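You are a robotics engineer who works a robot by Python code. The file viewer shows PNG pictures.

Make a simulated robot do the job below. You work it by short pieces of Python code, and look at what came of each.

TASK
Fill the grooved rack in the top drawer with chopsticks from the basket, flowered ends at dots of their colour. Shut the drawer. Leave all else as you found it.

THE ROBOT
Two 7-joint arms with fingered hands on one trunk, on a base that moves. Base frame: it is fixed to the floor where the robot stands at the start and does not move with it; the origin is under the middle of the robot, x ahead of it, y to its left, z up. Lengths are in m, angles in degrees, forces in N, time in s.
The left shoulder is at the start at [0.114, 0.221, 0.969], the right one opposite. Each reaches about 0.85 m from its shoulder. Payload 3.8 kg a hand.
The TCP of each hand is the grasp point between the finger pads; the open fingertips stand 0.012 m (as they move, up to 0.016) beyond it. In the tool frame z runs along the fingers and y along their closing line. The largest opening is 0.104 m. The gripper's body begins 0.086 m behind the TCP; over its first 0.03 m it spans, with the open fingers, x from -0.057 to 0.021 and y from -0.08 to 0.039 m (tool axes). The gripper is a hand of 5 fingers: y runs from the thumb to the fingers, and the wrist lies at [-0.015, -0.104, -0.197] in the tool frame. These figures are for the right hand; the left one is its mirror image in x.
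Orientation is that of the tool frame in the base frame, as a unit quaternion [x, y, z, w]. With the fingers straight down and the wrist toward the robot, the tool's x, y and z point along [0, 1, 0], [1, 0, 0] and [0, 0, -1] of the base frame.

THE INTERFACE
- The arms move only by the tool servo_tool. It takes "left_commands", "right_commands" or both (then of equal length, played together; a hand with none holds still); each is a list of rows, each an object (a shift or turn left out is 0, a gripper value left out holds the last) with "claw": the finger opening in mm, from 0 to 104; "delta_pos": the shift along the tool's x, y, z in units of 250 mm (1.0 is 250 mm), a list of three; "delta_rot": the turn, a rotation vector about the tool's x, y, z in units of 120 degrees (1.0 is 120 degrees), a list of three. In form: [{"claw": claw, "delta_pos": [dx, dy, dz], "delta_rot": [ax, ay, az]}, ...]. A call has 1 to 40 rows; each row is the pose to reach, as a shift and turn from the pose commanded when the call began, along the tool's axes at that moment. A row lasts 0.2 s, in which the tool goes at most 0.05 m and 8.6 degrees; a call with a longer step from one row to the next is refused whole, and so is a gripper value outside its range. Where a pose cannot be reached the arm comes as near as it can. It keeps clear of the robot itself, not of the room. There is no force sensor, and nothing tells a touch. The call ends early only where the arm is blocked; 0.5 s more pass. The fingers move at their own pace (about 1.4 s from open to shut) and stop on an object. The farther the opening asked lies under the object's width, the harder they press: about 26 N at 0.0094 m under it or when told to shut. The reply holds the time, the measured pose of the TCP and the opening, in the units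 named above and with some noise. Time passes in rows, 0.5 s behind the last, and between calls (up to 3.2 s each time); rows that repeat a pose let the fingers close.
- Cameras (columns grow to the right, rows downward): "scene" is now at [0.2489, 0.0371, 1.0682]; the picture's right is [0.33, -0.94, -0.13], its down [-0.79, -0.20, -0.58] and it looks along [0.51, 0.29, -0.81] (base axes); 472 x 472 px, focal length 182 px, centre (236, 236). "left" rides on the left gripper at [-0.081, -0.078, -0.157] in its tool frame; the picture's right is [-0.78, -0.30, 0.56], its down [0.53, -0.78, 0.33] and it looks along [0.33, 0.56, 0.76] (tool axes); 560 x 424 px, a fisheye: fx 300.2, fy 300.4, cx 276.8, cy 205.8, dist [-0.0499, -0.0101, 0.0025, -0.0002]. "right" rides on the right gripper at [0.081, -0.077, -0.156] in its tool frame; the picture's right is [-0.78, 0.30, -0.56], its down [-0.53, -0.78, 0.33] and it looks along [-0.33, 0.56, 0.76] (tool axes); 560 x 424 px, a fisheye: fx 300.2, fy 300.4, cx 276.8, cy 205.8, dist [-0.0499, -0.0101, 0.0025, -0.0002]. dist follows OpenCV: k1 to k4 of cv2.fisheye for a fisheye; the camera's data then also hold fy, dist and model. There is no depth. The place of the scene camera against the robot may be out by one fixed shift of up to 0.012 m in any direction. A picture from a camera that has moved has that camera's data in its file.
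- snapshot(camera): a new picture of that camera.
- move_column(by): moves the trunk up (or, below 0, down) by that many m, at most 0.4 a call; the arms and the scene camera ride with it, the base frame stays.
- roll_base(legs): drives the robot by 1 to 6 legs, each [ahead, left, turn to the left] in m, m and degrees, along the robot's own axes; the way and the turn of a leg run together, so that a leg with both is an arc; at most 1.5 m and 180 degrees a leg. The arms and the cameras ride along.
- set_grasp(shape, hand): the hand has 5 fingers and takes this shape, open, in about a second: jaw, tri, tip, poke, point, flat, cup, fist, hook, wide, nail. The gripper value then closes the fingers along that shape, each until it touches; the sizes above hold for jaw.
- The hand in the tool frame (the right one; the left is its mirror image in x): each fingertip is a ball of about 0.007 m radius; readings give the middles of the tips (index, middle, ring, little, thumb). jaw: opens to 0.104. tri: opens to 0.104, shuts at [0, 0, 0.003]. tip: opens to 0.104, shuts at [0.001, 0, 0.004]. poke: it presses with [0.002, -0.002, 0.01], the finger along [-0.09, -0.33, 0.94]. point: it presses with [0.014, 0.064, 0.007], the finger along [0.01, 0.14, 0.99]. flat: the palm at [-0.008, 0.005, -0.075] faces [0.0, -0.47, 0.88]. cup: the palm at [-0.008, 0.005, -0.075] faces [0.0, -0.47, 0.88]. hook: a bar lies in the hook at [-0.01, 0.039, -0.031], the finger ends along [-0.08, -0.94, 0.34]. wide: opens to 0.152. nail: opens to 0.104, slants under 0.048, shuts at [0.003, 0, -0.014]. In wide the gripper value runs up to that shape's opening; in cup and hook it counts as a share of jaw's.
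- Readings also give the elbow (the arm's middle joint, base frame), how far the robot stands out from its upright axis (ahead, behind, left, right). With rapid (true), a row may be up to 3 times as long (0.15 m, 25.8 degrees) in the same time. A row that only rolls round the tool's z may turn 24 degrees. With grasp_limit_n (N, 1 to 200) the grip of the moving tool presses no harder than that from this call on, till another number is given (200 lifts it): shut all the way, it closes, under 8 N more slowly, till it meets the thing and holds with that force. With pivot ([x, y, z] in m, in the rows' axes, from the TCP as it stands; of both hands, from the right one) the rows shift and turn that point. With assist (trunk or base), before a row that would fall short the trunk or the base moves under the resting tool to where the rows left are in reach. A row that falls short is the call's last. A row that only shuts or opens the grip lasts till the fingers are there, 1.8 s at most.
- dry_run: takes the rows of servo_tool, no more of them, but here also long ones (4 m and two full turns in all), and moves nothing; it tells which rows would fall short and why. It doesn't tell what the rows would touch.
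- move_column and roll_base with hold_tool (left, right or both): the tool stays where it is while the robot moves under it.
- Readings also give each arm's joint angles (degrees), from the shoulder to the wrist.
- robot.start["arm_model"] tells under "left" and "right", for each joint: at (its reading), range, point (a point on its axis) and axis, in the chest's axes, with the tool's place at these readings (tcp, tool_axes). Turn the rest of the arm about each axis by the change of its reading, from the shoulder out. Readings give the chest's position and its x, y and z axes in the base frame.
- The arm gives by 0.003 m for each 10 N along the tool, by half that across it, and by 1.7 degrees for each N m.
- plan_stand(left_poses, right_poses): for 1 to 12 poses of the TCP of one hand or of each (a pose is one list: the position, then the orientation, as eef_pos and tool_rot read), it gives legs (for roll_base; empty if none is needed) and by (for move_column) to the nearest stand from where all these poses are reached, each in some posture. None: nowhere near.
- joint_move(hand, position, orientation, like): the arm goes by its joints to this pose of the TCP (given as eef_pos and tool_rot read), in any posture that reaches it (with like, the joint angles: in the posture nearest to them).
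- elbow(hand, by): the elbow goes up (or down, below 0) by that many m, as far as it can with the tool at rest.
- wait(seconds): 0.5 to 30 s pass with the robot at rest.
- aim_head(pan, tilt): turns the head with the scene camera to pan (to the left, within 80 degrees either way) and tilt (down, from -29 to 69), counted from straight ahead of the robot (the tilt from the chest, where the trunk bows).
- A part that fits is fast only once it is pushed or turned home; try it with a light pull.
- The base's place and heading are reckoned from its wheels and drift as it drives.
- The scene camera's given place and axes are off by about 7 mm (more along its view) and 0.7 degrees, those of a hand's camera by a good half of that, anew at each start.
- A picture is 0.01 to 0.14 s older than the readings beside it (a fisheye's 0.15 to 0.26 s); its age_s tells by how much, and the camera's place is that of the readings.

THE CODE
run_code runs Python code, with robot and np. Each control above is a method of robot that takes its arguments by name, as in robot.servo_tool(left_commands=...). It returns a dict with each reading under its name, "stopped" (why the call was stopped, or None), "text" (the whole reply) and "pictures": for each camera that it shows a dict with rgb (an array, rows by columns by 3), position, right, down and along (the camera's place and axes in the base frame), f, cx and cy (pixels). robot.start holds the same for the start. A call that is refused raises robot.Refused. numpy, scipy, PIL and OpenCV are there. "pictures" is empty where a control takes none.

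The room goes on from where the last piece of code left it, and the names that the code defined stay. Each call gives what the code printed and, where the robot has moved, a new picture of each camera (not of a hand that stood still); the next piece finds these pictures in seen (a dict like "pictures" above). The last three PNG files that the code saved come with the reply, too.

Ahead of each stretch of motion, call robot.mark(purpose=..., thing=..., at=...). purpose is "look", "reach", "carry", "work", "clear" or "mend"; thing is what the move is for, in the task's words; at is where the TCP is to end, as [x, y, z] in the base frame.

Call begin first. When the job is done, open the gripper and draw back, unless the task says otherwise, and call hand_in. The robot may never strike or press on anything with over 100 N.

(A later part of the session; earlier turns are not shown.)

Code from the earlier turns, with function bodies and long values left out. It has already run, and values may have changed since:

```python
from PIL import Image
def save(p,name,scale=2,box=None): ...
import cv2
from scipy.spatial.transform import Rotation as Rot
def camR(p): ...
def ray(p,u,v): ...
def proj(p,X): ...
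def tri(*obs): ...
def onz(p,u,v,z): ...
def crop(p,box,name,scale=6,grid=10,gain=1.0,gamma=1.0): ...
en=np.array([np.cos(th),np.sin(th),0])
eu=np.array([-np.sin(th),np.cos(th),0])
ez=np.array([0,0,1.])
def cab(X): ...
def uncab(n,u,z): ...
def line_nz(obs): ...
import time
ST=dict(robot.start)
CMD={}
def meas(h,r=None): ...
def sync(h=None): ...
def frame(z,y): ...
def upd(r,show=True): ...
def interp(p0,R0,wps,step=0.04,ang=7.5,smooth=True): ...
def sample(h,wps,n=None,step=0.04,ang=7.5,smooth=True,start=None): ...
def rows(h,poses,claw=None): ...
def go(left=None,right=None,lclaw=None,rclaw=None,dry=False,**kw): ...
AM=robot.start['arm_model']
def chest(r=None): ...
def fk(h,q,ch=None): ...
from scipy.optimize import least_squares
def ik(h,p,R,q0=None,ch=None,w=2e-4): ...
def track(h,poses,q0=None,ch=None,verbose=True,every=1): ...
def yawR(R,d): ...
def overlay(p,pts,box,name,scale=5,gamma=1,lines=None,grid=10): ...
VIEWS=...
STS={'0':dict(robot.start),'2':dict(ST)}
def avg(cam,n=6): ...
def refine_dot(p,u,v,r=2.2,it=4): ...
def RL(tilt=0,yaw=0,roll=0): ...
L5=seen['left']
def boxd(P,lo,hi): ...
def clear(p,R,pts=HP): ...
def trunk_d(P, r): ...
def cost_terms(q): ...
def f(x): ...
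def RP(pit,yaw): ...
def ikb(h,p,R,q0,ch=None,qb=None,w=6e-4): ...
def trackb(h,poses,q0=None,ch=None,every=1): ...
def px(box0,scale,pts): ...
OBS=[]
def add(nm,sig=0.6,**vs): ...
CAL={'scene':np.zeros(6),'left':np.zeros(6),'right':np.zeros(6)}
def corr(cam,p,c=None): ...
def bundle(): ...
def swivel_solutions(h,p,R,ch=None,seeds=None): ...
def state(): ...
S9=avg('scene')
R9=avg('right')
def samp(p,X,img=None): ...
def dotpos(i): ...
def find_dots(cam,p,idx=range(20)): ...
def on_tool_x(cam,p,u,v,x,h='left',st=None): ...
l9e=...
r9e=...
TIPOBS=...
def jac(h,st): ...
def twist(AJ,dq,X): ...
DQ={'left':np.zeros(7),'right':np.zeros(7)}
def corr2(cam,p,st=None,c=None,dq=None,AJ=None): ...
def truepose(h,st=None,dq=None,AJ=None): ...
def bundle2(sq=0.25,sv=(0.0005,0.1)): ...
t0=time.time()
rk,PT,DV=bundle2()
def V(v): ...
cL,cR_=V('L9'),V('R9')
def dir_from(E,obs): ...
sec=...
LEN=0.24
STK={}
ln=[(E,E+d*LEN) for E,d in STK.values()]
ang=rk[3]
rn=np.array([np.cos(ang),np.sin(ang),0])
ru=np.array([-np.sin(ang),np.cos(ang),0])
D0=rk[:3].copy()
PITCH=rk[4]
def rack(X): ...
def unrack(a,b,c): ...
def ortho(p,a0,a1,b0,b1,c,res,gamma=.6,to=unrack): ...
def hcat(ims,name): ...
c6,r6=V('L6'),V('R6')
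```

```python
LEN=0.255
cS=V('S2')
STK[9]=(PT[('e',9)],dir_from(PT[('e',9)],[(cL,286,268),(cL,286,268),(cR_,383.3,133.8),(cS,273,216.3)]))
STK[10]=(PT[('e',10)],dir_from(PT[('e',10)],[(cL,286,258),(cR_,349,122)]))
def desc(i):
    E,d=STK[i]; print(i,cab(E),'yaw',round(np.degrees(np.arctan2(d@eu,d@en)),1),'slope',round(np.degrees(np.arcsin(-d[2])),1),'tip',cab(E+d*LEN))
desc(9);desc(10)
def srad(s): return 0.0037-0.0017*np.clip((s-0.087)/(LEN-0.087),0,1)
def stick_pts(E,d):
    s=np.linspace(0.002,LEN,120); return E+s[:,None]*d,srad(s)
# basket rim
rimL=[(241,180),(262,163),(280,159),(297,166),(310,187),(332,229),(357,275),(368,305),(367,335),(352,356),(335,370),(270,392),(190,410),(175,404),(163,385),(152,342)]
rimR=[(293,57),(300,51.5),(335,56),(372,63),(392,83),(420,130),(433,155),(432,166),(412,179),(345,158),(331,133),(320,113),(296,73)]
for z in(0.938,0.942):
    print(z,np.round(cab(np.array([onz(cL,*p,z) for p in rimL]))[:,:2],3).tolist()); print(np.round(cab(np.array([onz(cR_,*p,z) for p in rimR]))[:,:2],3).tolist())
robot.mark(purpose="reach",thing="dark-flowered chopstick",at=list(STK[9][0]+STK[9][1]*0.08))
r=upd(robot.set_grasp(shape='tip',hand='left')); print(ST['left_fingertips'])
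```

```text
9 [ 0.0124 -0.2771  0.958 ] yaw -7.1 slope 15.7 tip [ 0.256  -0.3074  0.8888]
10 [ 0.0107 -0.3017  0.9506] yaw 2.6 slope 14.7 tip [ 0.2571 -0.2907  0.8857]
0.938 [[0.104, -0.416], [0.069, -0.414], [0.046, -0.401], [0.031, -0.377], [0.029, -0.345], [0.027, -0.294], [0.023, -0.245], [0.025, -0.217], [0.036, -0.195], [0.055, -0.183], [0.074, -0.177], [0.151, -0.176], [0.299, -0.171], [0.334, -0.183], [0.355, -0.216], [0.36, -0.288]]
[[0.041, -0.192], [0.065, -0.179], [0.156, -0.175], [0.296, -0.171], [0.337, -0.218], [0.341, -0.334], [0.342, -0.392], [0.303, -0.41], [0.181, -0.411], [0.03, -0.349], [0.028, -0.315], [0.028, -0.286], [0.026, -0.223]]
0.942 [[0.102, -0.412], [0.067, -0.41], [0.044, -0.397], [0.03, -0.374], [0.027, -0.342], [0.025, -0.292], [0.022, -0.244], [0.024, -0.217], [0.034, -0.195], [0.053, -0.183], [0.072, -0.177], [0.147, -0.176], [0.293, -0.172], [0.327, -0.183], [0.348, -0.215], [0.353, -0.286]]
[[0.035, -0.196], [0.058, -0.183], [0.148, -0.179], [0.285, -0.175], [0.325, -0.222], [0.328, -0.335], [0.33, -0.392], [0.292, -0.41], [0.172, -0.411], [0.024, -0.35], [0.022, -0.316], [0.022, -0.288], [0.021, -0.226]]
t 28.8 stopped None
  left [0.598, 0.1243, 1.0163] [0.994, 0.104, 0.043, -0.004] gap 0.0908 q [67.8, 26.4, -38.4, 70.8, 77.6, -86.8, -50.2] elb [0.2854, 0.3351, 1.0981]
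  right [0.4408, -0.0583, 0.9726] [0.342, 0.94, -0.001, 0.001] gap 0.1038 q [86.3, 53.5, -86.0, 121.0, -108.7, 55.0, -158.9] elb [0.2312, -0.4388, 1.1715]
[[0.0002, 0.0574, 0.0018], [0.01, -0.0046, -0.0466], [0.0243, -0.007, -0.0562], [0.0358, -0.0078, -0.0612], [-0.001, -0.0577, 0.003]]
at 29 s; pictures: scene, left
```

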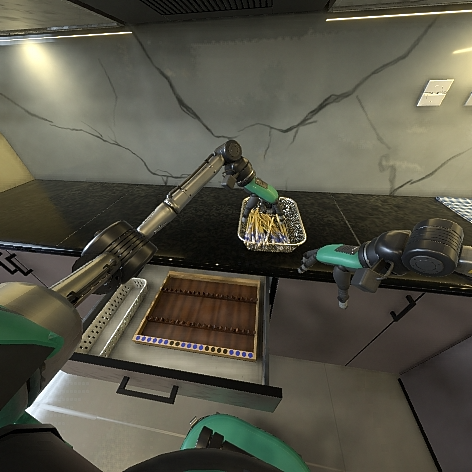

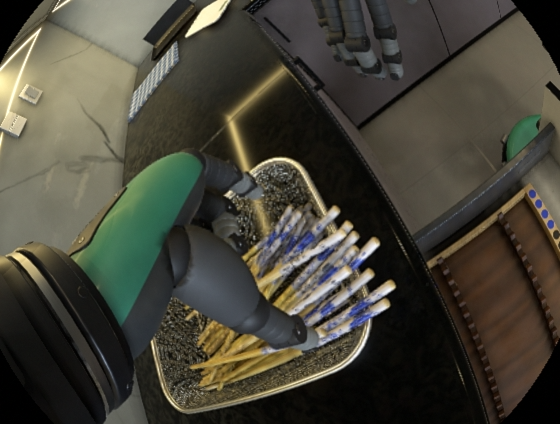

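```python
L10=avg('left',4); VIEWS['L10']=('left',L10); STS['10']=dict(ST); DV['L10']=DV['L9']
def rimpts():
    n0,n1,u0,u1,r_=0.027,0.35,-0.413,-0.174,0.045; P=[]
    for (cn,cu,a0) in[(n1-r_,u1-r_,0),(n0+r_,u1-r_,90),(n0+r_,u0+r_,180),(n1-r_,u0+r_,270)]:
        for a in np.radians(np.linspace(a0,a0+90,8)): P.append((cn+r_*np.cos(a),cu+r_*np.sin(a)))
    P.append(P[0]); P=np.array(P); s=np.r_[0,np.cumsum(np.linalg.norm(np.diff(P,axis=0),axis=1))]; t=np.arange(0,s[-1],0.002)
    return np.array([uncab(np.interp(x,s,P[:,0]),np.interp(x,s,P[:,1]),0.9385) for x in t])
RIM=rimpts()
ZT=0.0035
def finger_model(g):
    it=np.array([0,g/2+0.007,ZT]); tt=np.array([0,-g/2-0.0078,ZT]); P=[]
    for a,b,r0,r1 in[(it,it+[0,.010,-.013],.007,.007),(it+[0,.010,-.013],it+[0,.022,-.037],.007,.008),(tt,tt+[0,-.012,-.021],.0078,.0078),(tt+[0,-.012,-.021],np.array([0,-.04,-.055]),.008,.011),(np.array([0,-.04,-.055]),np.array([0,-.035,-.09]),.012,.018),
                     (np.array([.011,.005,-.03]),np.array([.011,.029,-.028]),.008,.008),(np.array([.027,.0,-.038]),np.array([.027,.026,-.034]),.008,.008),(it+[0,.022,-.037],np.array([-.003,.028,-.075]),.008,.009)]:
        for s in np.linspace(0,1,5): P.append(np.r_[a+(b-a)*s,r0+(r1-r0)*s])
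    return np.array(P)
def grip_pose(E,d,s,tilt=0,roll=0,dz=0):
    """pinch line through the stick's axis at s; dz>0: fingertips deeper"""
    yaw=np.degrees(np.arctan2(d@eu,d@en)); h=np.array([d[0],d[1],0]); h/=np.linalg.norm(h); side=np.cross(ez,h)
    R=Rot.from_rotvec(-d*np.radians(roll))*Rot.from_rotvec(-side*np.radians(tilt))*frame(-ez,-side)
    return E+d*s-R.apply([0,0,ZT-dz]),R
from scipy.spatial import cKDTree
def obstacles(excl):
    P=[RIM];r=[np.full(len(RIM),0.003)];nm=[np.full(len(RIM),-1)]
    for i,(E,d) in STK.items():
        if i not in excl: a,b=stick_pts(E,d); P.append(a); r.append(b); nm.append(np.full(len(b),i))
    return np.vstack(P),np.concatenate(r),np.concatenate(nm)
def grip_clear(p,R,g,ob):
    F=finger_model(g); W=p+R.apply(F[:,:3]); Dm=np.linalg.norm(W[:,None]-ob[0][None],axis=2)-F[:,3:4]-ob[1][None]
    j=np.unravel_index(np.argmin(Dm),Dm.shape); return Dm[j],ob[2][j[1]]
def rank(i,g=0.013,ss=(0.008,0.015,0.025,0.04,0.06,0.08,0.1,0.12,0.14,0.16),rolls=(-30,-15,0,15,30),tilt=0):
    ob=obstacles([i]); print('stick',i,'rolls',rolls)
    for s in ss: print('  s',s,' '.join('%5.1f(%d)'%(c*1000,w) for c,w in (grip_clear(*grip_pose(*STK[i],s,tilt,ro),g,ob) for ro in rolls)))
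for i in(9,8,7): rank(i)
overlay(V('L10'),[E for E,d in STK.values()],(200,180,410,380),'a.png',6,.8,[(STK[i][0],STK[i][0]+STK[i][1]*LEN) for i in(9,10,8,7)])
```

```text
stick 9 rolls (-30, -15, 0, 15, 30)
  s 0.008  -6.2(10)  -1.5(10)  -3.1(4)  -6.2(4)  -7.6(4)
  s 0.015  -6.4(10)  -2.2(10)  -2.7(4)  -5.3(4)  -8.8(8)
  s 0.025  -7.3(10)  -3.4(10)  -3.0(5)  -6.7(5) -10.1(5)
  s 0.04  -8.2(10)  -5.0(10)  -3.3(5)  -6.6(5)  -8.8(8)
  s 0.06  -9.7(10)  -7.3(10)  -4.8(6)  -8.2(6) -10.2(6)
  s 0.08  -9.3(10)  -8.1(10)  -5.3(6)  -7.7(6) -10.1(6)
  s 0.1  -7.4(10)  -6.0(10)  -3.4(10)  -4.4(6)  -7.9(6)
  s 0.12  -4.0(10)  -2.8(10)  -1.0(10)  -0.8(6)  -5.5(6)
  s 0.14  -0.6(10)   0.6(10)   2.0(10)   2.8(6)  -3.5(6)
  s 0.16   2.8(10)   4.0(10)   3.0(10)   1.8(10)  -2.8(8)
stick 8 rolls (-30, -15, 0, 15, 30)
  s 0.008  -8.8(4)  -5.4(4)  -3.0(2)  -6.7(2) -10.3(2)
  s 0.015  -8.5(4)  -5.1(4)  -3.3(2)  -7.0(2) -10.0(2)
  s 0.025  -8.2(4)  -4.8(4)  -3.6(2)  -7.3(2)  -9.7(2)
  s 0.04  -7.2(4)  -4.1(4)  -4.0(2)  -7.4(2)  -8.4(2)
  s 0.06  -5.5(4)  -2.8(4)  -4.0(2)  -6.7(2)  -8.7(2)
  s 0.08  -5.2(5)  -2.1(5)  -3.5(2)  -5.5(2)  -8.7(2)
  s 0.1  -4.5(5)  -1.0(5)  -2.3(2)  -5.0(7)  -8.9(7)
  s 0.12  -3.6(6)  -1.7(7)  -3.9(7)  -6.9(7)  -9.9(7)
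  s 0.14  -3.9(6)  -4.6(7)  -6.2(7)  -9.1(7)  -8.4(7)
  s 0.16  -4.4(6)  -7.1(7)  -7.9(7)  -9.8(7)  -5.9(2)
stick 7 rolls (-30, -15, 0, 15, 30)
  s 0.008 -10.2(8)  -8.0(2)  -5.5(2)  -2.1(0)  -4.4(0)
  s 0.015 -10.3(8)  -8.9(2)  -5.7(2)  -2.8(0)  -5.3(0)
  s 0.025  -8.8(2)  -8.4(2)  -5.2(2)  -3.4(0)  -6.3(0)
  s 0.04  -7.9(8)  -5.6(8)  -2.8(2)  -3.8(0)  -7.3(0)
  s 0.06  -8.2(8)  -6.8(8)  -2.1(8)  -3.6(0)  -7.2(0)
  s 0.08  -7.7(8)  -7.5(8)  -3.6(8)  -2.2(0)  -5.3(0)
  s 0.1  -6.7(8)  -8.0(8)  -5.3(8)  -3.6(2)  -6.8(-1)
  s 0.12  -7.4(4)  -9.2(8)  -6.9(8)  -7.3(2)  -9.0(2)
  s 0.14  -5.7(8)  -8.1(8)  -7.7(8)  -6.6(2)  -7.8(-1)
  s 0.16  -5.1(8)  -6.6(8)  -5.4(8)  -2.8(8) -11.6(-1)
at 33 s; pictures: a.png
```

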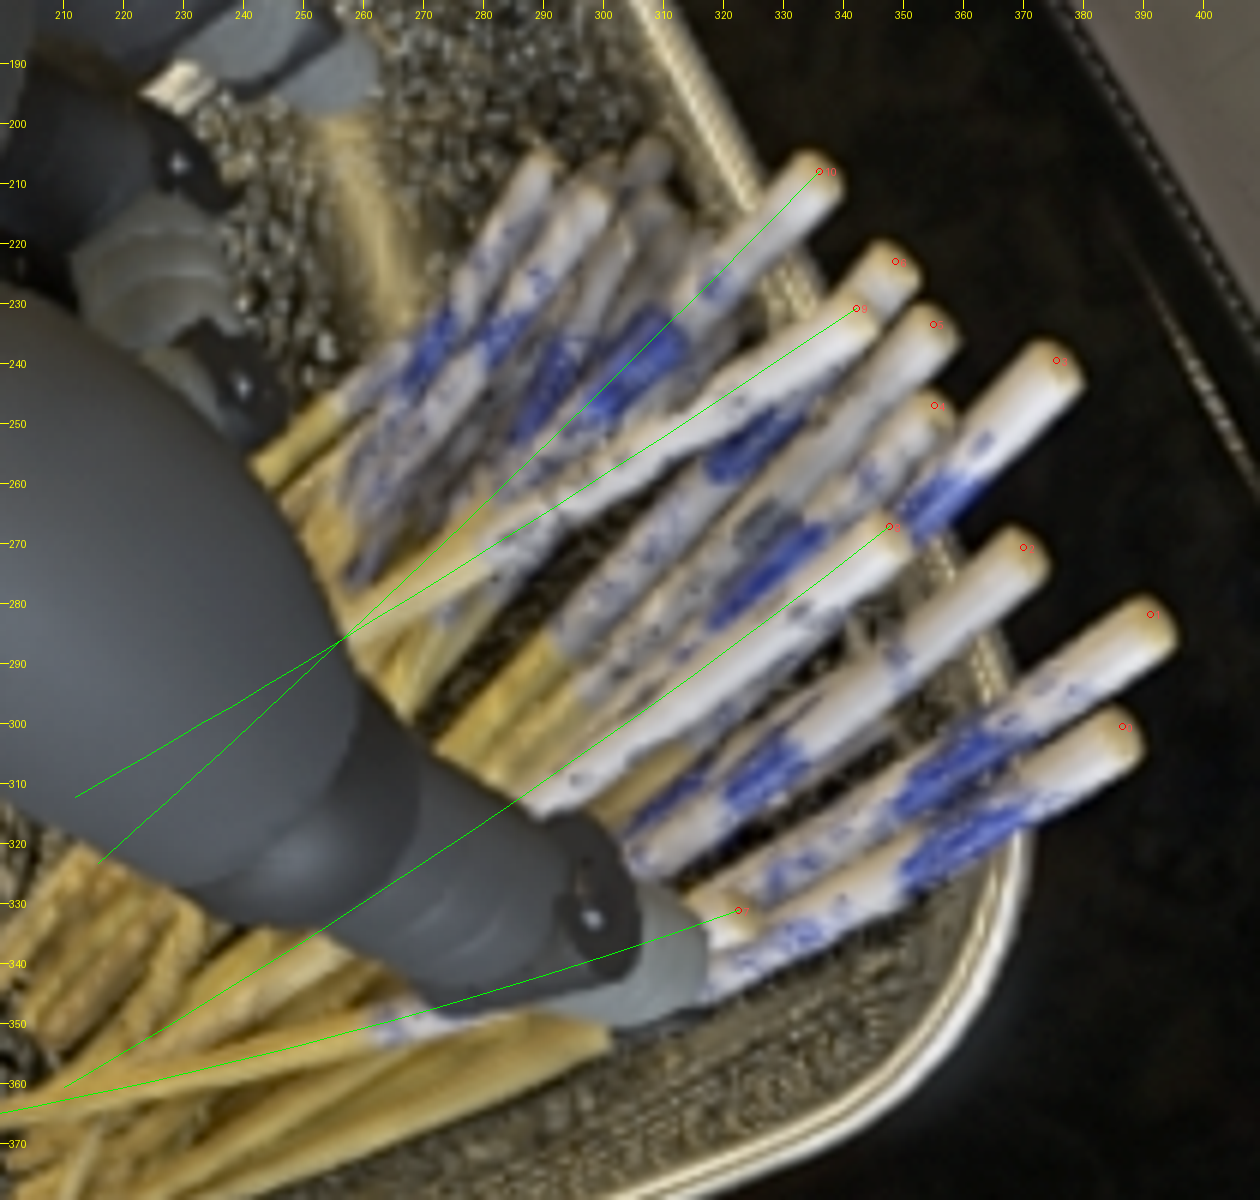

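```python
c5=corr('left',L5); crop(L5,(420,0,560,200),'a.png',5,gamma=.5)
for uv in[(455,20),(462,40),(480,65),(510,100),(540,135),(558,160),(545,105)]:
    o,d=ray(c5,*uv); print(o,'az',round(np.degrees(np.arctan2(d[1],d[0])),1),'el',round(np.degrees(np.arcsin(d[2])),1),'at y=.1',o+d*(0.1-o[1])/d[1])
cp,cR=chest()
def RS(yaw=0,tilt=0,roll=0,slope=0):
    d=np.cos(np.radians(slope))*(np.cos(np.radians(yaw))*en+np.sin(np.radians(yaw))*eu)-np.sin(np.radians(slope))*ez
    return grip_pose(np.zeros(3),d,0,tilt,roll)[1]
tests={'e9':(uncab(0.145,-0.294,0.925),RS(-7,0)),'e9t':(uncab(0.145,-0.294,0.925),RS(-7,8)),'endroll':(uncab(0.015,-0.283,0.95),RS(9,0,-50,14)),'botR':(uncab(0.13,-0.36,0.88),RS(10,10)),'botL':(uncab(0.14,-0.22,0.88),RS(0,10,-20)),
 'mid1':(uncab(-0.17,-0.25,0.95),RS(0,0)),'mid2':(uncab(-0.265,-0.08,0.91),RS(0,0)),'mid3':(uncab(-0.265,-0.2,0.80),RS(0,5)),'gR':(uncab(-0.2,-0.25,0.695),RS(0,12,15)),'gL':(uncab(-0.2,0.128,0.695),RS(0,12)),'gL2':(uncab(-0.1,0.128,0.695),RS(0,15))}
for turn in(-14,-20):
    Z=Rot.from_euler('z',turn,degrees=True).as_matrix(); ch=(Z@cp,Z@cR); print('turn',turn,'shoulder',cab(fk('left',ST['left_joint angles'],ch)[2][1]),'corner n',cab(Z@[0.11,0.13,0])[0])
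    for k,(p,R) in tests.items():
        q,e,a=ik('left',p,R,[40,50,-30,80,80,-70,-40],ch); print('  ',k,np.round(q),round(e,3),round(a,1),cab(fk('left',q,ch)[2][3]))
```

```text
[-0.0065  0.175   0.7641] az -19.8 el 10.1 at y=.1 [0.2019 0.1    0.8036]
[-0.0065  0.175   0.7641] az -18.1 el 6.6 at y=.1 [0.2228 0.1    0.792 ]
[-0.0065  0.175   0.7641] az -17.9 el 1.2 at y=.1 [0.225  0.1    0.7692]
[-0.0065  0.175   0.7641] az -19.3 el -6.8 at y=.1 [0.2072 0.1    0.7369]
[-0.0065  0.175   0.7641] az -21.7 el -14.8 at y=.1 [0.1816 0.1    0.7104]
[-0.0065  0.175   0.7641] az -23.4 el -20.2 at y=.1 [0.1665 0.1    0.6947]
[-0.0065  0.175   0.7641] az -25.9 el -10.9 at y=.1 [0.1481 0.1    0.731 ]
turn -14 shoulder [-0.4413 -0.0781  1.2012] corner n -0.4139116213594578
   e9 [ 83.  19. -44.  11.  83. -81. -87.] 0.001 1.4 [-0.155  -0.1313  1.1642]
   e9t [ 69.  29. -34.  41.  77. -79. -77.] 0.0 0.0 [-0.1633 -0.075   1.107 ]
   endroll [  78.   26.  -65.   61.   65. -108.  -36.] 0.0 0.0 [-0.1575 -0.1034  1.1308]
   botR [ 60.  27. -38.  55.  66. -63. -50.] 0.0 0.0 [-0.181  -0.0778  1.0656]
   botL [ 62.  34. -37.  53.  59. -81. -65.] 0.0 0.0 [-0.175  -0.0451  1.0824]
   mid1 [  8.  67.  -8. 134.  83. -68. -21.] 0.0 0.0 [-0.2924  0.1476  1.0871]
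   mid2 [  27.  131.  -69.  142.  162.  -30. -109.] 0.004 5.0 [-0.384   0.1608  1.3618]
   mid3 [ -6.  91. -40. 140.  38. -23.   3.] 0.0 0.0 [-0.2958  0.176   1.1818]
   gR [  3.  66. -52. 110.  87.  -5. -64.] 0.0 0.0 [-0.3172  0.1462  1.0583]
   gL [  89.  108. -145.   91.  162.  -36. -149.] 0.003 2.9 [-0.3849  0.2095  1.1854]
   gL2 [ -49.   78.    3.   73.  160.  -45. -145.] 0.0 0.0 [-0.3451  0.1926  1.141 ]
turn -20 shoulder [-0.4229 -0.0926  1.2012] corner n -0.40759242060742273
   e9 [ 71.  35. -38.  35.  84. -84. -76.] 0.0 0.0 [-0.1404 -0.0901  1.1216]
   e9t [ 62.  41. -33.  53.  82. -78. -72.] 0.0 0.0 [-0.1528 -0.0519  1.0937]
   endroll [  77.   37.  -67.   70.   71. -108.  -31.] 0.0 0.0 [-0.1373 -0.0884  1.1337]
   botR [ 51.  34. -29.  64.  63. -65. -47.] 0.0 0.0 [-0.1737 -0.0692  1.0478]
   botL [ 55.  44. -34.  63.  64. -81. -61.] 0.0 0.0 [-0.1649 -0.0267  1.0777]
   mid1 [-19.  66.  19. 138.  84. -67. -22.] 0.0 0.0 [-0.2944  0.1475  1.0916]
   mid2 [  37.  135.  -84.  142.  162.  -33. -114.] 0.005 6.6 [-0.3845  0.1499  1.3622]
   mid3 [  57.   98. -108.  142.   31.  -18.    9.] 0.001 1.0 [-0.2795  0.1636  1.2009]
   gR [ -2.  72. -53. 112.  87.   5. -60.] 0.0 0.0 [-0.2763  0.1339  1.0855]
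   gL [  86.  115. -145.   92.  162.  -36. -150.] 0.005 4.3 [-0.3747  0.1969  1.1936]
   gL2 [  92.  105. -145.   82.  162.  -35. -143.] 0.008 7.7 [-0.3209  0.1818  1.1798]
at 33 s; pictures: a.png
```

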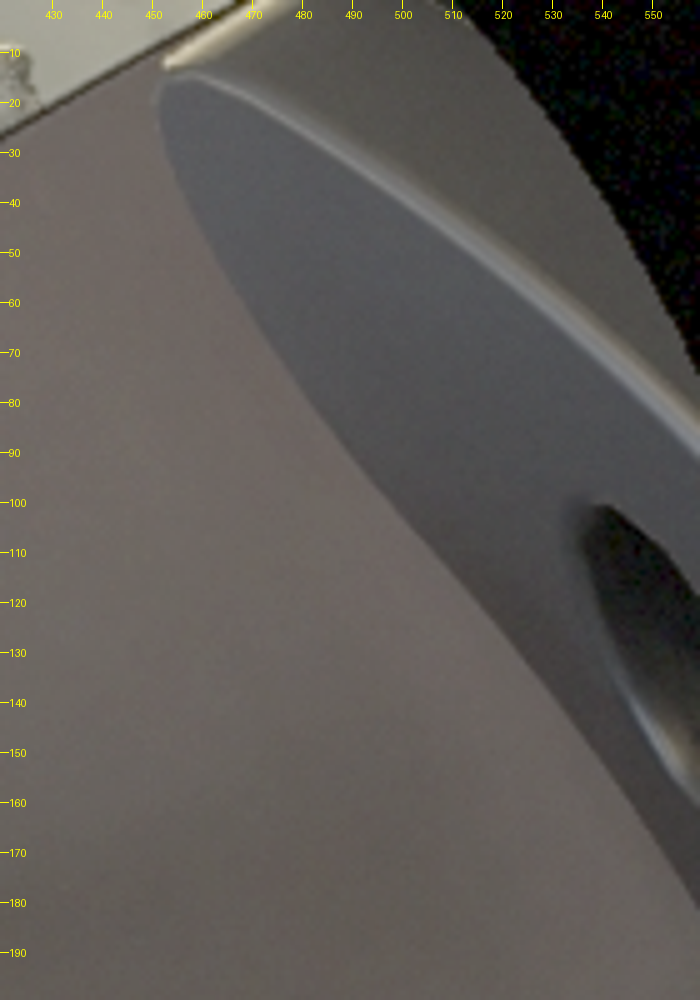

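```python
def chest_at(turn,up,fwd=0):
    Z=Rot.from_euler('z',turn,degrees=True).as_matrix(); Rc_=Rot.from_euler('y',max(0,5.2-up*80),degrees=True).as_matrix()
    return (Z@(cp+[-up*0.3,0,up])+fwd*en,Z@Rc_)
def best_ik(h,p,R,ch,seed):
    rg=np.array(AM[h]['range'],float); Rt=R.as_matrix(); mid=rg.mean(1); half=(rg[:,1]-rg[:,0])/2
    def f(q):
        pp,RR,_=fk(h,q,ch); return np.r_[(pp-p)*100,10*cv2.Rodrigues(Rt.T@RR)[0].ravel(),0.1*((q-mid)/half)**3]
    s=least_squares(f,seed,bounds=(rg[:,0]+1,rg[:,1]-1),max_nfev=80,method='trf',x_scale=30)
    return s.x,np.linalg.norm(s.fun[:3])/100,np.degrees(np.linalg.norm(s.fun[3:6])/10)
for turn,up,fwd in[(-20,0.07,0.02)]:
    ch=chest_at(turn,up,fwd); print('shoulder',cab(fk('left',ST['left_joint angles'],ch)[2][1]))
    for k,(p,R) in tests.items():
        q,e,a=best_ik('left',p,R,ch,[10,35,5,100,65,-80,-60]); print('  ',k,np.round(q),round(e,3),round(a,1),cab(fk('left',q,ch)[2][3]))
    print(best_ik('right',*CMD['right'],ch,ST['right_joint angles']))
```

```text
shoulder [-0.4206 -0.0815  1.2747]
   e9 [ 67.  26. -36.  16.  81. -78. -88.] 0.0 0.1 [-0.1418 -0.1231  1.1929]
   e9t [ 52.  34. -29.  45.  77. -73. -79.] 0.0 0.0 [-0.1597 -0.066   1.1411]
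   endroll [ 80.  35. -95.  65.  86. -90. -30.] 0.0 0.0 [-0.1307 -0.0928  1.2298]
   botR [ 41.  22. -16.  55.  51. -62. -58.] 0.0 0.0 [-0.1954 -0.1015  1.0875]
   botL [ 48.  41. -39.  55.  65. -71. -64.] 0.0 0.0 [-0.167  -0.0325  1.1352]
   mid1 [-22.  74.   1. 133.  77. -50. -22.] 0.0 0.0 [-0.2752  0.1583  1.1878]
   mid2 [  51.  124. -107.  142.  120.  -20.  -84.] 0.0 0.0 [-0.3787  0.1973  1.3562]
   mid3 [-26.  79. -35. 130.  20. -20.  11.] 0.0 0.0 [-0.2788  0.1643  1.1998]
   gR [-27.  37. -17.  96.  94. -23. -97.] 0.0 0.0 [-0.4026  0.1041  1.048 ]
   gL [ -44.   27.   38.   74.   95.  -67. -132.] 0.0 0.0 [-0.4773  0.1274  1.0764]
   gL2 [ -23.   31.   40.   57.   84.  -74. -133.] 0.0 0.0 [-0.3944  0.1003  1.0457]
(array([  89.7727,   24.4279, -107.1903,  100.0508,  -99.5336,   36.5187, -170.0519]), np.float64(4.341275174050895e-06), np.float64(0.012738296533729192))
at 33 s; pictures: none, as the robot has not moved
```

```python
robot.mark(purpose="reach",thing="dark-flowered chopstick",at=list(CMD['left'][0]))
r=upd(robot.move_column(by=0.065,hold_tool='both')); print(ST['chest position'],ST['chest axes'])
if not r['stopped']:
    r=upd(robot.roll_base(legs=[[0.05,-0.009,-8]],hold_tool='both')); print(r['text'])
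sync(); print(cab(fk('left',ST['left_joint angles'])[2][1]))
```

```text
t 35.0 stopped None
  left [0.5987, 0.1252, 1.0152] [0.994, 0.103, 0.042, -0.004] gap 0.0902 q [61.6, 24.6, -40.5, 64.6, 76.6, -80.6, -56.6] elb [0.2679, 0.3252, 1.1472]
  right [0.44, -0.0572, 0.9722] [0.342, 0.94, -0.001, 0.001] gap 0.1038 q [78.8, 51.1, -91.5, 115.4, -115.2, 47.6, -159.5] elb [0.2225, -0.4307, 1.2143]
[-0.017, 0.0006, 1.2659] [[0.9992, 0.0, -0.0395], [0.0, 1.0, 0.0], [0.0395, 0.0, 0.9992]]
t 38.8 stopped None
  left [0.5976, 0.1272, 1.0144] [0.993, 0.106, 0.045, -0.005] gap 0.0902 q [45.2, 45.0, -31.6, 91.4, 80.3, -79.0, -45.9] elb [0.2922, 0.3754, 1.1235]
  right [0.4401, -0.0567, 0.9727] [0.343, 0.939, -0.001, 0.002] gap 0.1038 q [78.0, 42.9, -92.0, 119.0, -119.9, 50.5, -155.1] elb [0.2416, -0.4377, 1.208]
clock: 38.8
left_eef_pos: [0.5976, 0.1272, 1.0144]
left_tool_rot: [0.993, 0.106, 0.045, -0.005]
left_finger_gap: 0.0902
left_shape: tip
left_fingertips: [[0.0002, 0.0585, 0.002], [0.01, -0.0046, -0.0466], [0.0243, -0.007, -0.0562], [0.0358, -0.0078, -0.0612], [0.0003, -0.0591, 0.0019]]
left_joint angles: [45.2, 45.0, -31.6, 91.4, 80.3, -79.0, -45.9]
left_elbow: [0.2922, 0.3754, 1.1235]
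right_eef_pos: [0.4401, -0.0567, 0.9727]
right_tool_rot: [0.343, 0.939, -0.001, 0.002]
right_finger_gap: 0.1038
right_shape: jaw
right_fingertips: [[0.0054, 0.0581, 0.0024], [-0.0107, 0.0586, 0.0034], [-0.0274, 0.0583, 0.0007], [-0.0431, 0.057, -0.0193], [-0.0005, -0.059, 0.0019]]
right_joint angles: [78.0, 42.9, -92.0, 119.0, -119.9, 50.5, -155.1]
right_elbow: [0.2416, -0.4377, 1.208]
trunk travel left (down, up): [-0.337, 0.119]
robot x, y, heading: [0.047, -0.0141, -8.0]
stands out: [0.584, 0.368, 0.495, 0.457]
chest position: [0.0305, -0.0087, 1.2657]
chest axes: [[0.9897, -0.1374, -0.039], [0.1375, 0.9905, 0.0], [0.0386, -0.0054, 0.9992]]
head pan, tilt: [20.5, 34.1]
[-0.4293 -0.0818  1.2644]
at 39 s; pictures: scene
```

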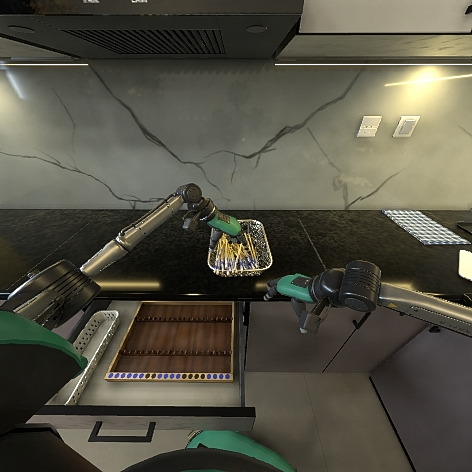

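```python
L11=avg('left',4);R11=avg('right',4);S11=avg('scene',4); VIEWS.update(L11=('left',L11),R11=('right',R11),S11=('scene',S11)); STS['11']=dict(ST)
def match(pa,pb,Xs,half=7,search=9,n=None):
    """find where the patches round the world points Xs (as seen in pa) are in pb; patch is warped over a level plane"""
    out=[]
    for X in Xs:
        uv=proj(pb,X); h=half+search
        if not(half+2<uv[0]<pb['rgb'].shape[1]-half-2 and half+2<uv[1]<pb['rgb'].shape[0]-half-2): out.append(None); continue
        g=np.arange(-half,half+1); W=np.array([[onz(pb,uv[0]+i,uv[1]+j,X[2]) for i in (-half,half)] for j in (-half,half)])
        s=(g+half)/(2*half); P=(W[0,0][None,None]*(1-s)[:,None,None]*(1-s)[None,:,None]+W[0,1]*(1-s)[:,None,None]*s[None,:,None]+W[1,0]*s[:,None,None]*(1-s)[None,:,None]+W[1,1]*s[:,None,None]*s[None,:,None])
        P=P+(X-P[half,half])
        T=samp(pa,P); I=cv2.getRectSubPix(pb['rgb'],(2*h+1,2*h+1),(float(uv[0]),float(uv[1])))
        m=cv2.matchTemplate(I,T,cv2.TM_CCOEFF_NORMED); j,i=np.unravel_index(np.argmax(m),m.shape)
        if min(i,j)==0 or max(i,j)==2*search: out.append(None); continue
        sub=lambda a,b,c:0.5*(a-c)/(a-2*b+c)
        out.append((uv[0]+i-search+sub(m[j,i-1],m[j,i],m[j,i+1]),uv[1]+j-search+sub(m[j-1,i],m[j,i],m[j+1,i]),m[j,i]))
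    return out
Es=[PT[('e',i)] for i in range(11)]
for v,ref in(('L11','L10'),('R11','R9')):
    q=V(v); mm=match(V(ref),q,Es)
    print(v,[None if m is None else tuple(np.round(np.r_[np.array(m[:2])-proj(q,X),m[2]],1).tolist()) for m,X in zip(mm,Es)])
for v,idx in(('L11',range(16,20)),('R11',range(20)),('S11',range(20))):
    q=V(v); dd=find_dots(*VIEWS[v],idx); print(v,len(dd),np.round([np.array(dd[i])-proj(q,dotpos(i)) for i in list(dd)[::3]],1).tolist())
```

```text
L11 [(-2.3, -0.4, 1.0), (-2.4, -0.4, 1.0), (-2.1, -0.2, 1.0), (-2.0, -0.1, 1.0), (-1.8, 0.3, 1.0), (-1.7, 0.1, 1.0), (-1.8, 0.2, 1.0), (-2.0, -0.2, 0.9), (-1.8, 0.1, 1.0), (-1.7, 0.2, 1.0), (-1.6, 0.3, 1.0)]
R11 [(0.2, -0.3, 1.0), (0.3, -0.3, 1.0), (0.4, -0.2, 0.9), (0.1, -0.3, 0.9), (0.3, -0.3, 0.9), (0.1, -0.2, 0.9), (-0.1, -0.2, 0.9), (0.4, -0.3, 0.9), (0.6, -0.2, 0.9), (0.4, -0.3, 0.9), (0.3, -0.2, 0.9)]
L11 0 []
R11 2 [[1.8, -1.1]]
S11 19 [[1.4, -2.1], [1.0, -2.1], [1.2, -2.1], [0.9, -1.9], [1.1, -1.9], [0.2, -2.1], [0.2, -2.1]]
at 47 s; pictures: none, as the robot has not moved
```

```python
hcat([ortho(V(v),-0.03,0.30,-0.41,-0.28,0,0.0003) for v in('S11','R11','L11')],'a.png')
hcat([crop(R9,(0,0,280,300),'b.png',2.5,20),crop(R11,(0,0,280,300),'b.png',2.5,20)],'b.png')
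```

```text
at 47 s; pictures: a.png, b.png
```

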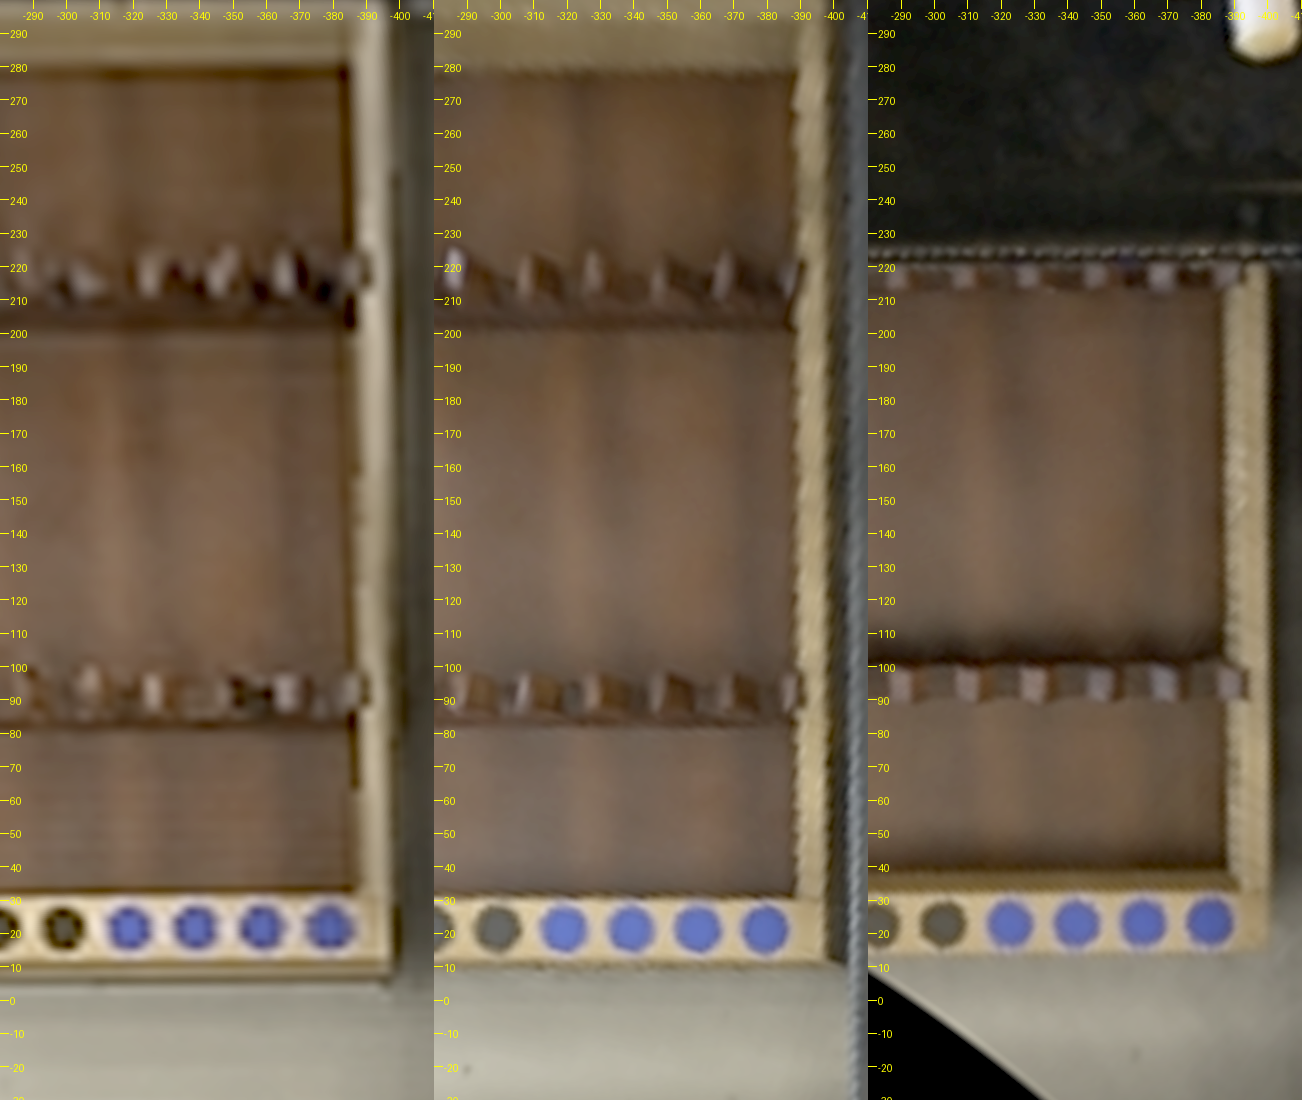

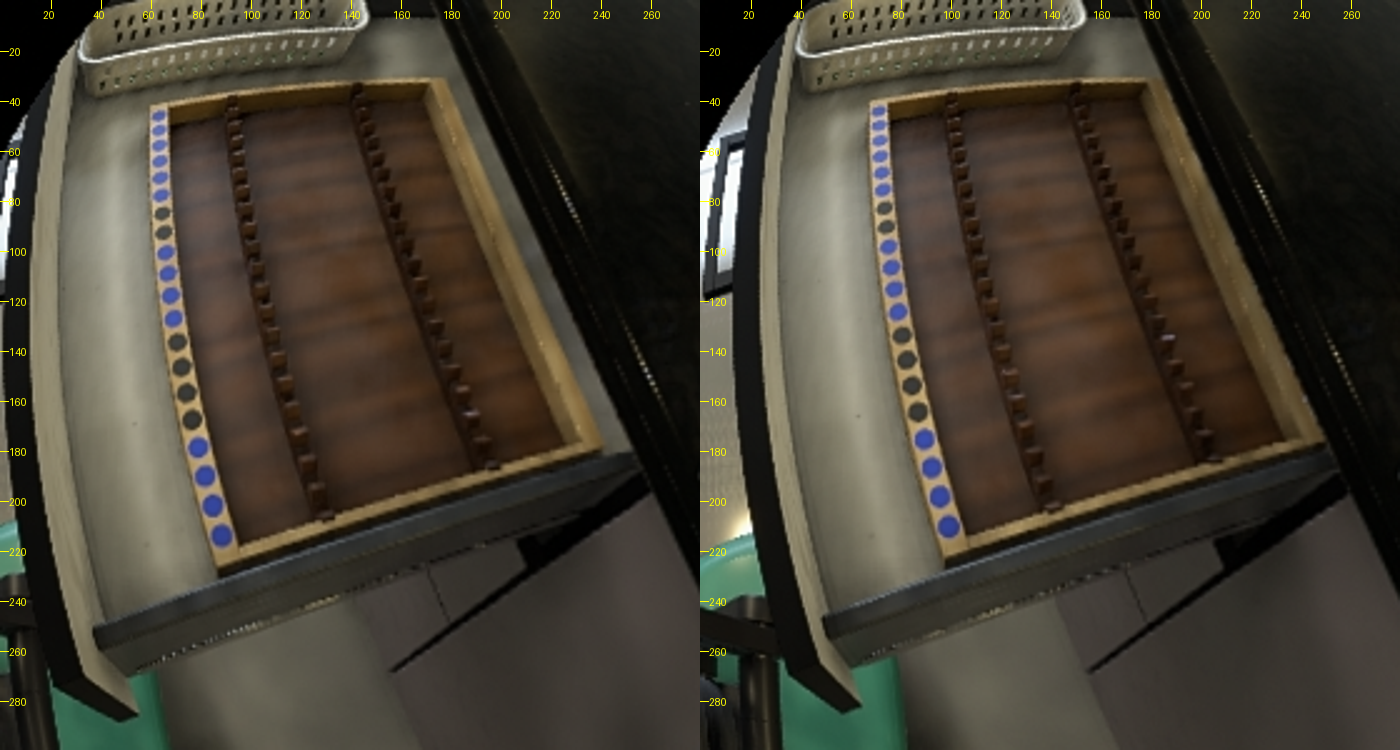

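```python
S11b=robot.snapshot(camera='scene')['pictures']['scene']
crop(S11b,(20,370,300,472),'a.png',5,20,gamma=.5)
crop(R11,(0,180,140,424),'b.png',4.5,20,gamma=.5)
S10=seen['scene']
crop(S9,(40,350,320,472),'c.png',5,20,gamma=.5)
```

```text
at 49 s; pictures: a.png, b.png, c.png
```

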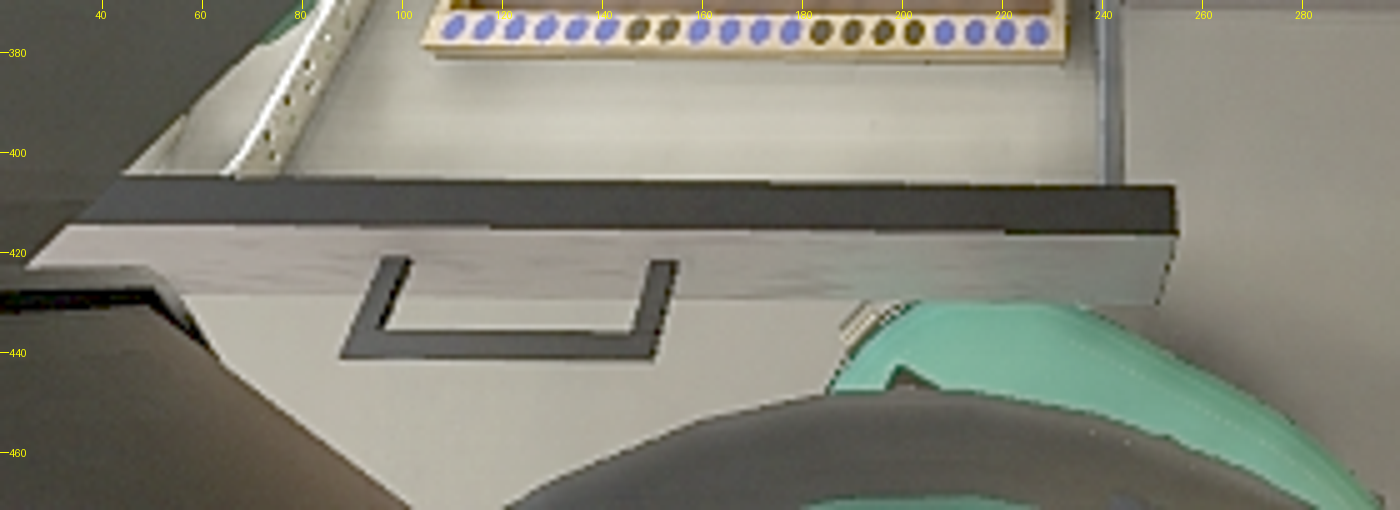

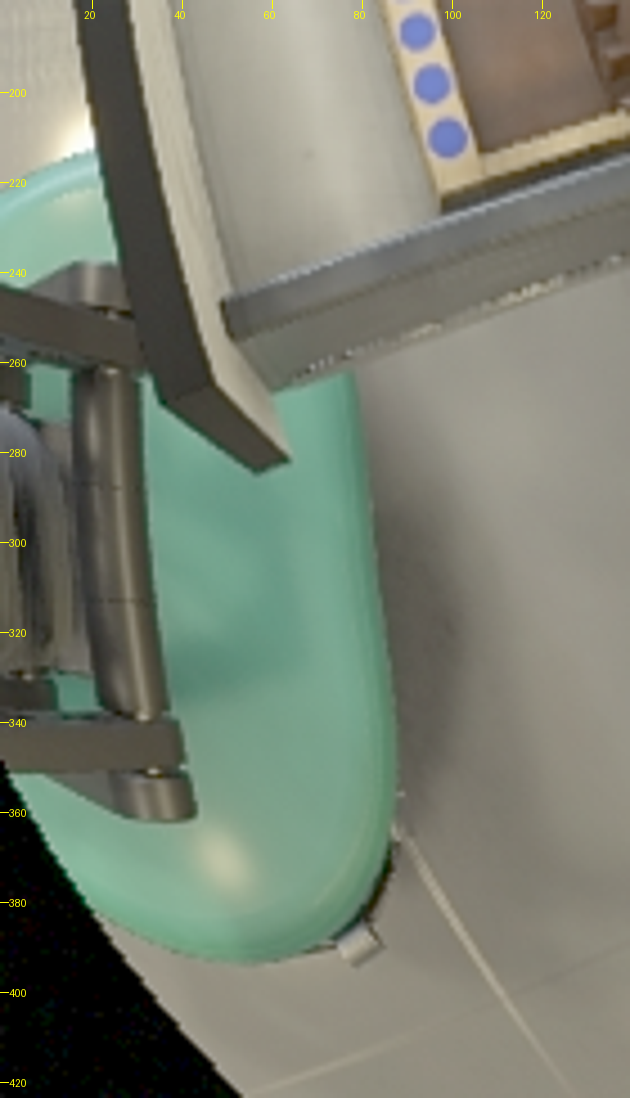

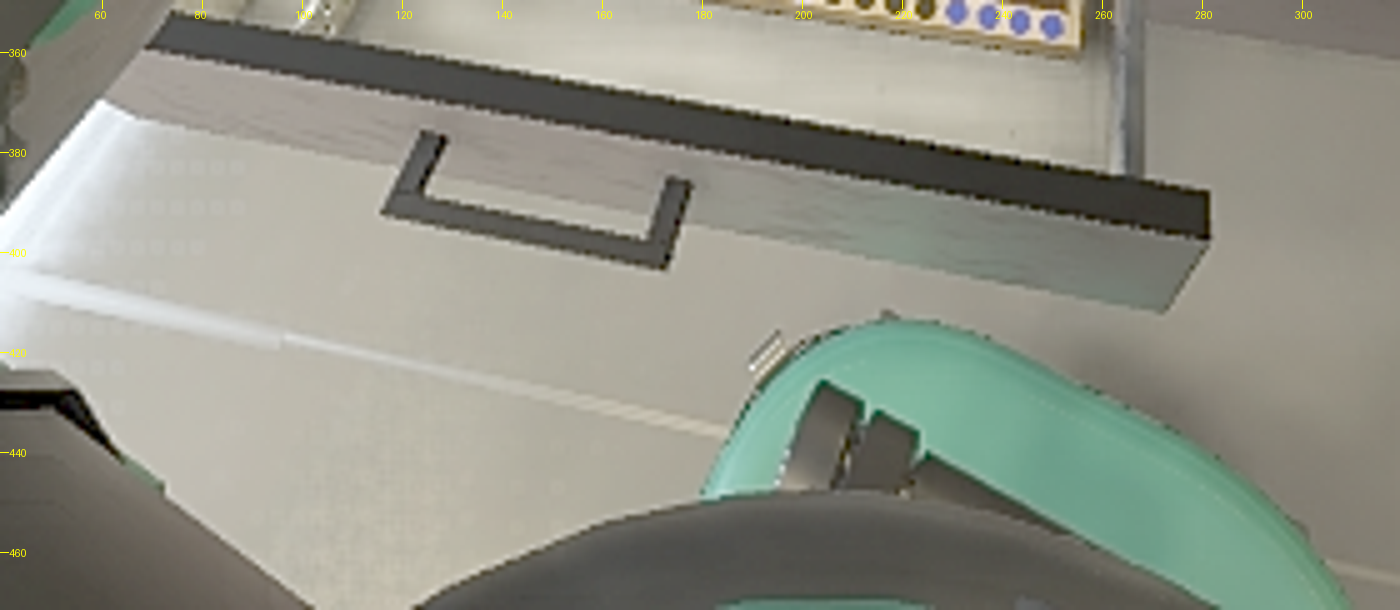

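```python
def dots_shift(v,idx=range(20),guess=0.0215):
    global rk
    old=rk.copy(); rk[:3]=D0+guess*rn
    cam,p=VIEWS[v]; q=V(v); dd=find_dots2(q,idx); rk[:]=old
    if not dd: return None
    return np.mean([rack(onz(q,*dd[i],D0[2]))-[0,-PITCH*i,0] for i in dd],0),len(dd)
def find_dots2(q,idx=range(20),rad=0.006):
    out={}; g=np.arange(-0.02,0.02001,0.0005); A,B=np.meshgrid(g,g); k=np.hypot(A,B)
    k0=k[18:-18,18:-18]; ker=(k0<0.006)/np.sum(k0<0.006)-((k0>0.0075)&(k0<0.0095))/np.sum((k0>0.0075)&(k0<0.0095))
    for i in idx:
        c=dotpos(i); uv=proj(q,c)
        if not(8<uv[0]<q['rgb'].shape[1]-8 and 8<uv[1]<q['rgb'].shape[0]-8): continue
        im=samp(q,c+A[...,None]*en+B[...,None]*eu).astype(float)
        sc=cv2.filter2D(im[...,0],-1,ker); sc[k>rad]=1e9
        j=np.unravel_index(np.argmin(sc),sc.shape)
        if sc[j]>-18 or k[j]>rad-0.0006: continue
        m=np.clip(sc[j]*0.85-sc,0,None); a,b=(m*A).sum()/m.sum(),(m*B).sum()/m.sum()
        out[i]=tuple(proj(q,c+a*en+b*eu))
    return out
for v in('R5','R6','R9','L9','L10'): print(v,dots_shift(v,guess=0))
for v in('L11','R11','S11'): print(v,dots_shift(v))
VIEWS['R12']=('right',robot.snapshot(camera='right')['pictures']['right']); STS['12']=STS['11']
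print('now',dots_shift('R12'))
```

```text
R5 (array([0.0023, 0.0018, 0.    ]), 20)
R6 (array([ 0.0001, -0.    ,  0.    ]), 20)
R9 (array([ 0., -0.,  0.]), 20)
L9 (array([ 0.0002, -0.0002,  0.    ]), 4)
L10 (array([ 0.0001, -0.0001,  0.    ]), 4)
L11 (array([ 0.0231, -0.0019,  0.    ]), 5)
R11 (array([0.0215, 0.0018, 0.    ]), 20)
S11 (array([0.0215, 0.0014, 0.    ]), 20)
now (array([0.0215, 0.0018, 0.    ]), 20)
at 51 s; pictures: none, as the robot has not moved
```

```python
D0=D0+0.0215*rn+0.001*ru; rk[:3]=D0; DO=0.313
NV=[12]
def look(n=2,cams=('left','right'),settle=True):
    NV[0]+=1; k=str(NV[0]); STS[k]=dict(ST); out=[]
    for cam in cams:
        v=cam[0].upper()+k; VIEWS[v]=(cam,avg(cam,n)); out.append(V(v))
    print('views',k); return out
def tips_tool(st=None): return np.array((st or ST)['left_fingertips'])[[0,4]]
def tips_world(st=None):
    p,R=truepose('left',st); return p+R.apply(tips_tool(st))
def ov(p,X,half,scale,pts=(),lines=(),gamma=.8,circ=()):
    from PIL import ImageDraw
    c=proj(p,X); box=(int(c[0]-half[0]),int(c[1]-half[1]),int(c[0]+half[0]),int(c[1]+half[1]))
    im=crop(p,box,'/tmp/x.png',scale,10,gamma=gamma); d=ImageDraw.Draw(im)
    T=lambda X:(np.atleast_2d(proj(p,np.array(X)))-np.array(box[:2])+.5)*scale
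    if len(pts):
        for i,(x,y) in enumerate(T(pts)): d.ellipse([x-3,y-3,x+3,y+3],outline=(255,0,0))
    for Xc,r_ in circ:
        x,y=T([Xc])[0]; rr=r_/np.linalg.norm(Xc-p['position'])*p['f']*scale; d.ellipse([x-rr,y-rr,x+rr,y+rr],outline=(255,0,255))
    for l in lines:
        a,b=np.array(l[0]),np.array(l[1]); P=T([a+(b-a)*s for s in np.linspace(0,1,41)])
        for j in range(0,40,2): d.line([tuple(P[j]),tuple(P[j+1])],fill=(0,255,0))
    return im
def show(cl,cr,X,sticks,name='a.png',hl=(75,70),hr=(50,50),sl=5,sr=7):
    tw=tips_world(); ln=[(E,E+d*LEN) for E,d in sticks]; ci=[(tw[0],.007),(tw[1],.007)]
    hcat([ov(cl,X,hl,sl,[X],ln,circ=ci),ov(cr,X,hr,sr,[X],ln,circ=ci)],name)
def cmd_for(p,R):
    """commanded pose for a wanted true pose (joint offsets of the calibration)"""
    pt,Rt=truepose('left'); pm,Rm=meas('left'); return p-(pt-pm),(Rt*Rm.inv()).inv()*R
cur=dict(i=9,s=0.125,tilt=5,roll=5)
pg,Rg=grip_pose(*STK[9],cur['s'],cur['tilt'],cur['roll']); print(grip_clear(pg,Rg,0.013,obstacles([9])))
pp,Rp=cmd_for(pg-0.024*Rg.apply([0,0,1]),Rg)
ps=sample('left',[(pp+[-0.02,0,0.045],Rp),(pp,Rp)],n=7)
d=go(left=ps+[(pg,Rg)],dry=True)
if 'every row is in reach' in d['text']:
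    robot.mark(purpose="reach",thing="dark-flowered chopstick",at=list(pg))
    go(left=ps,lclaw=14); print(tips_tool())
    cl,cr=look(); show(cl,cr,STK[9][0]+STK[9][1]*cur['s'],[STK[9]])
```

```text
(np.float64(0.0003696108552020149), np.int64(10))
every row is in reach
left fingertips at the last pose, as now bent (base frame): [[0.699, 0.059, 0.932], [0.697, 0.125, 0.977], [0.712, 0.13, 0.987], [0.722, 0.133, 0.993], [0.687, 0.174, 0.923]]
t 55.0 stopped None
  left [0.6871, 0.1163, 0.9528] [0.997, 0.054, 0.043, 0.041] gap 0.0152 q [57.7, 27.5, -34.3, 50.2, 81.7, -77.7, -75.0] elb [0.3485, 0.2929, 1.1364]
  right [0.4405, -0.0566, 0.9727] [0.342, 0.94, 0.0, 0.003] gap 0.1038 q [78.0, 42.9, -91.9, 119.0, -119.9, 50.5, -155.1] elb [0.2416, -0.4377, 1.208]
  err left [-1.4435 -0.4313  1.9605] 0.22
[[-0.0018  0.0092  0.003 ]
 [ 0.0001 -0.0117  0.002 ]]
views 13
at 55 s; pictures: scene, left, x.png, a.png
```

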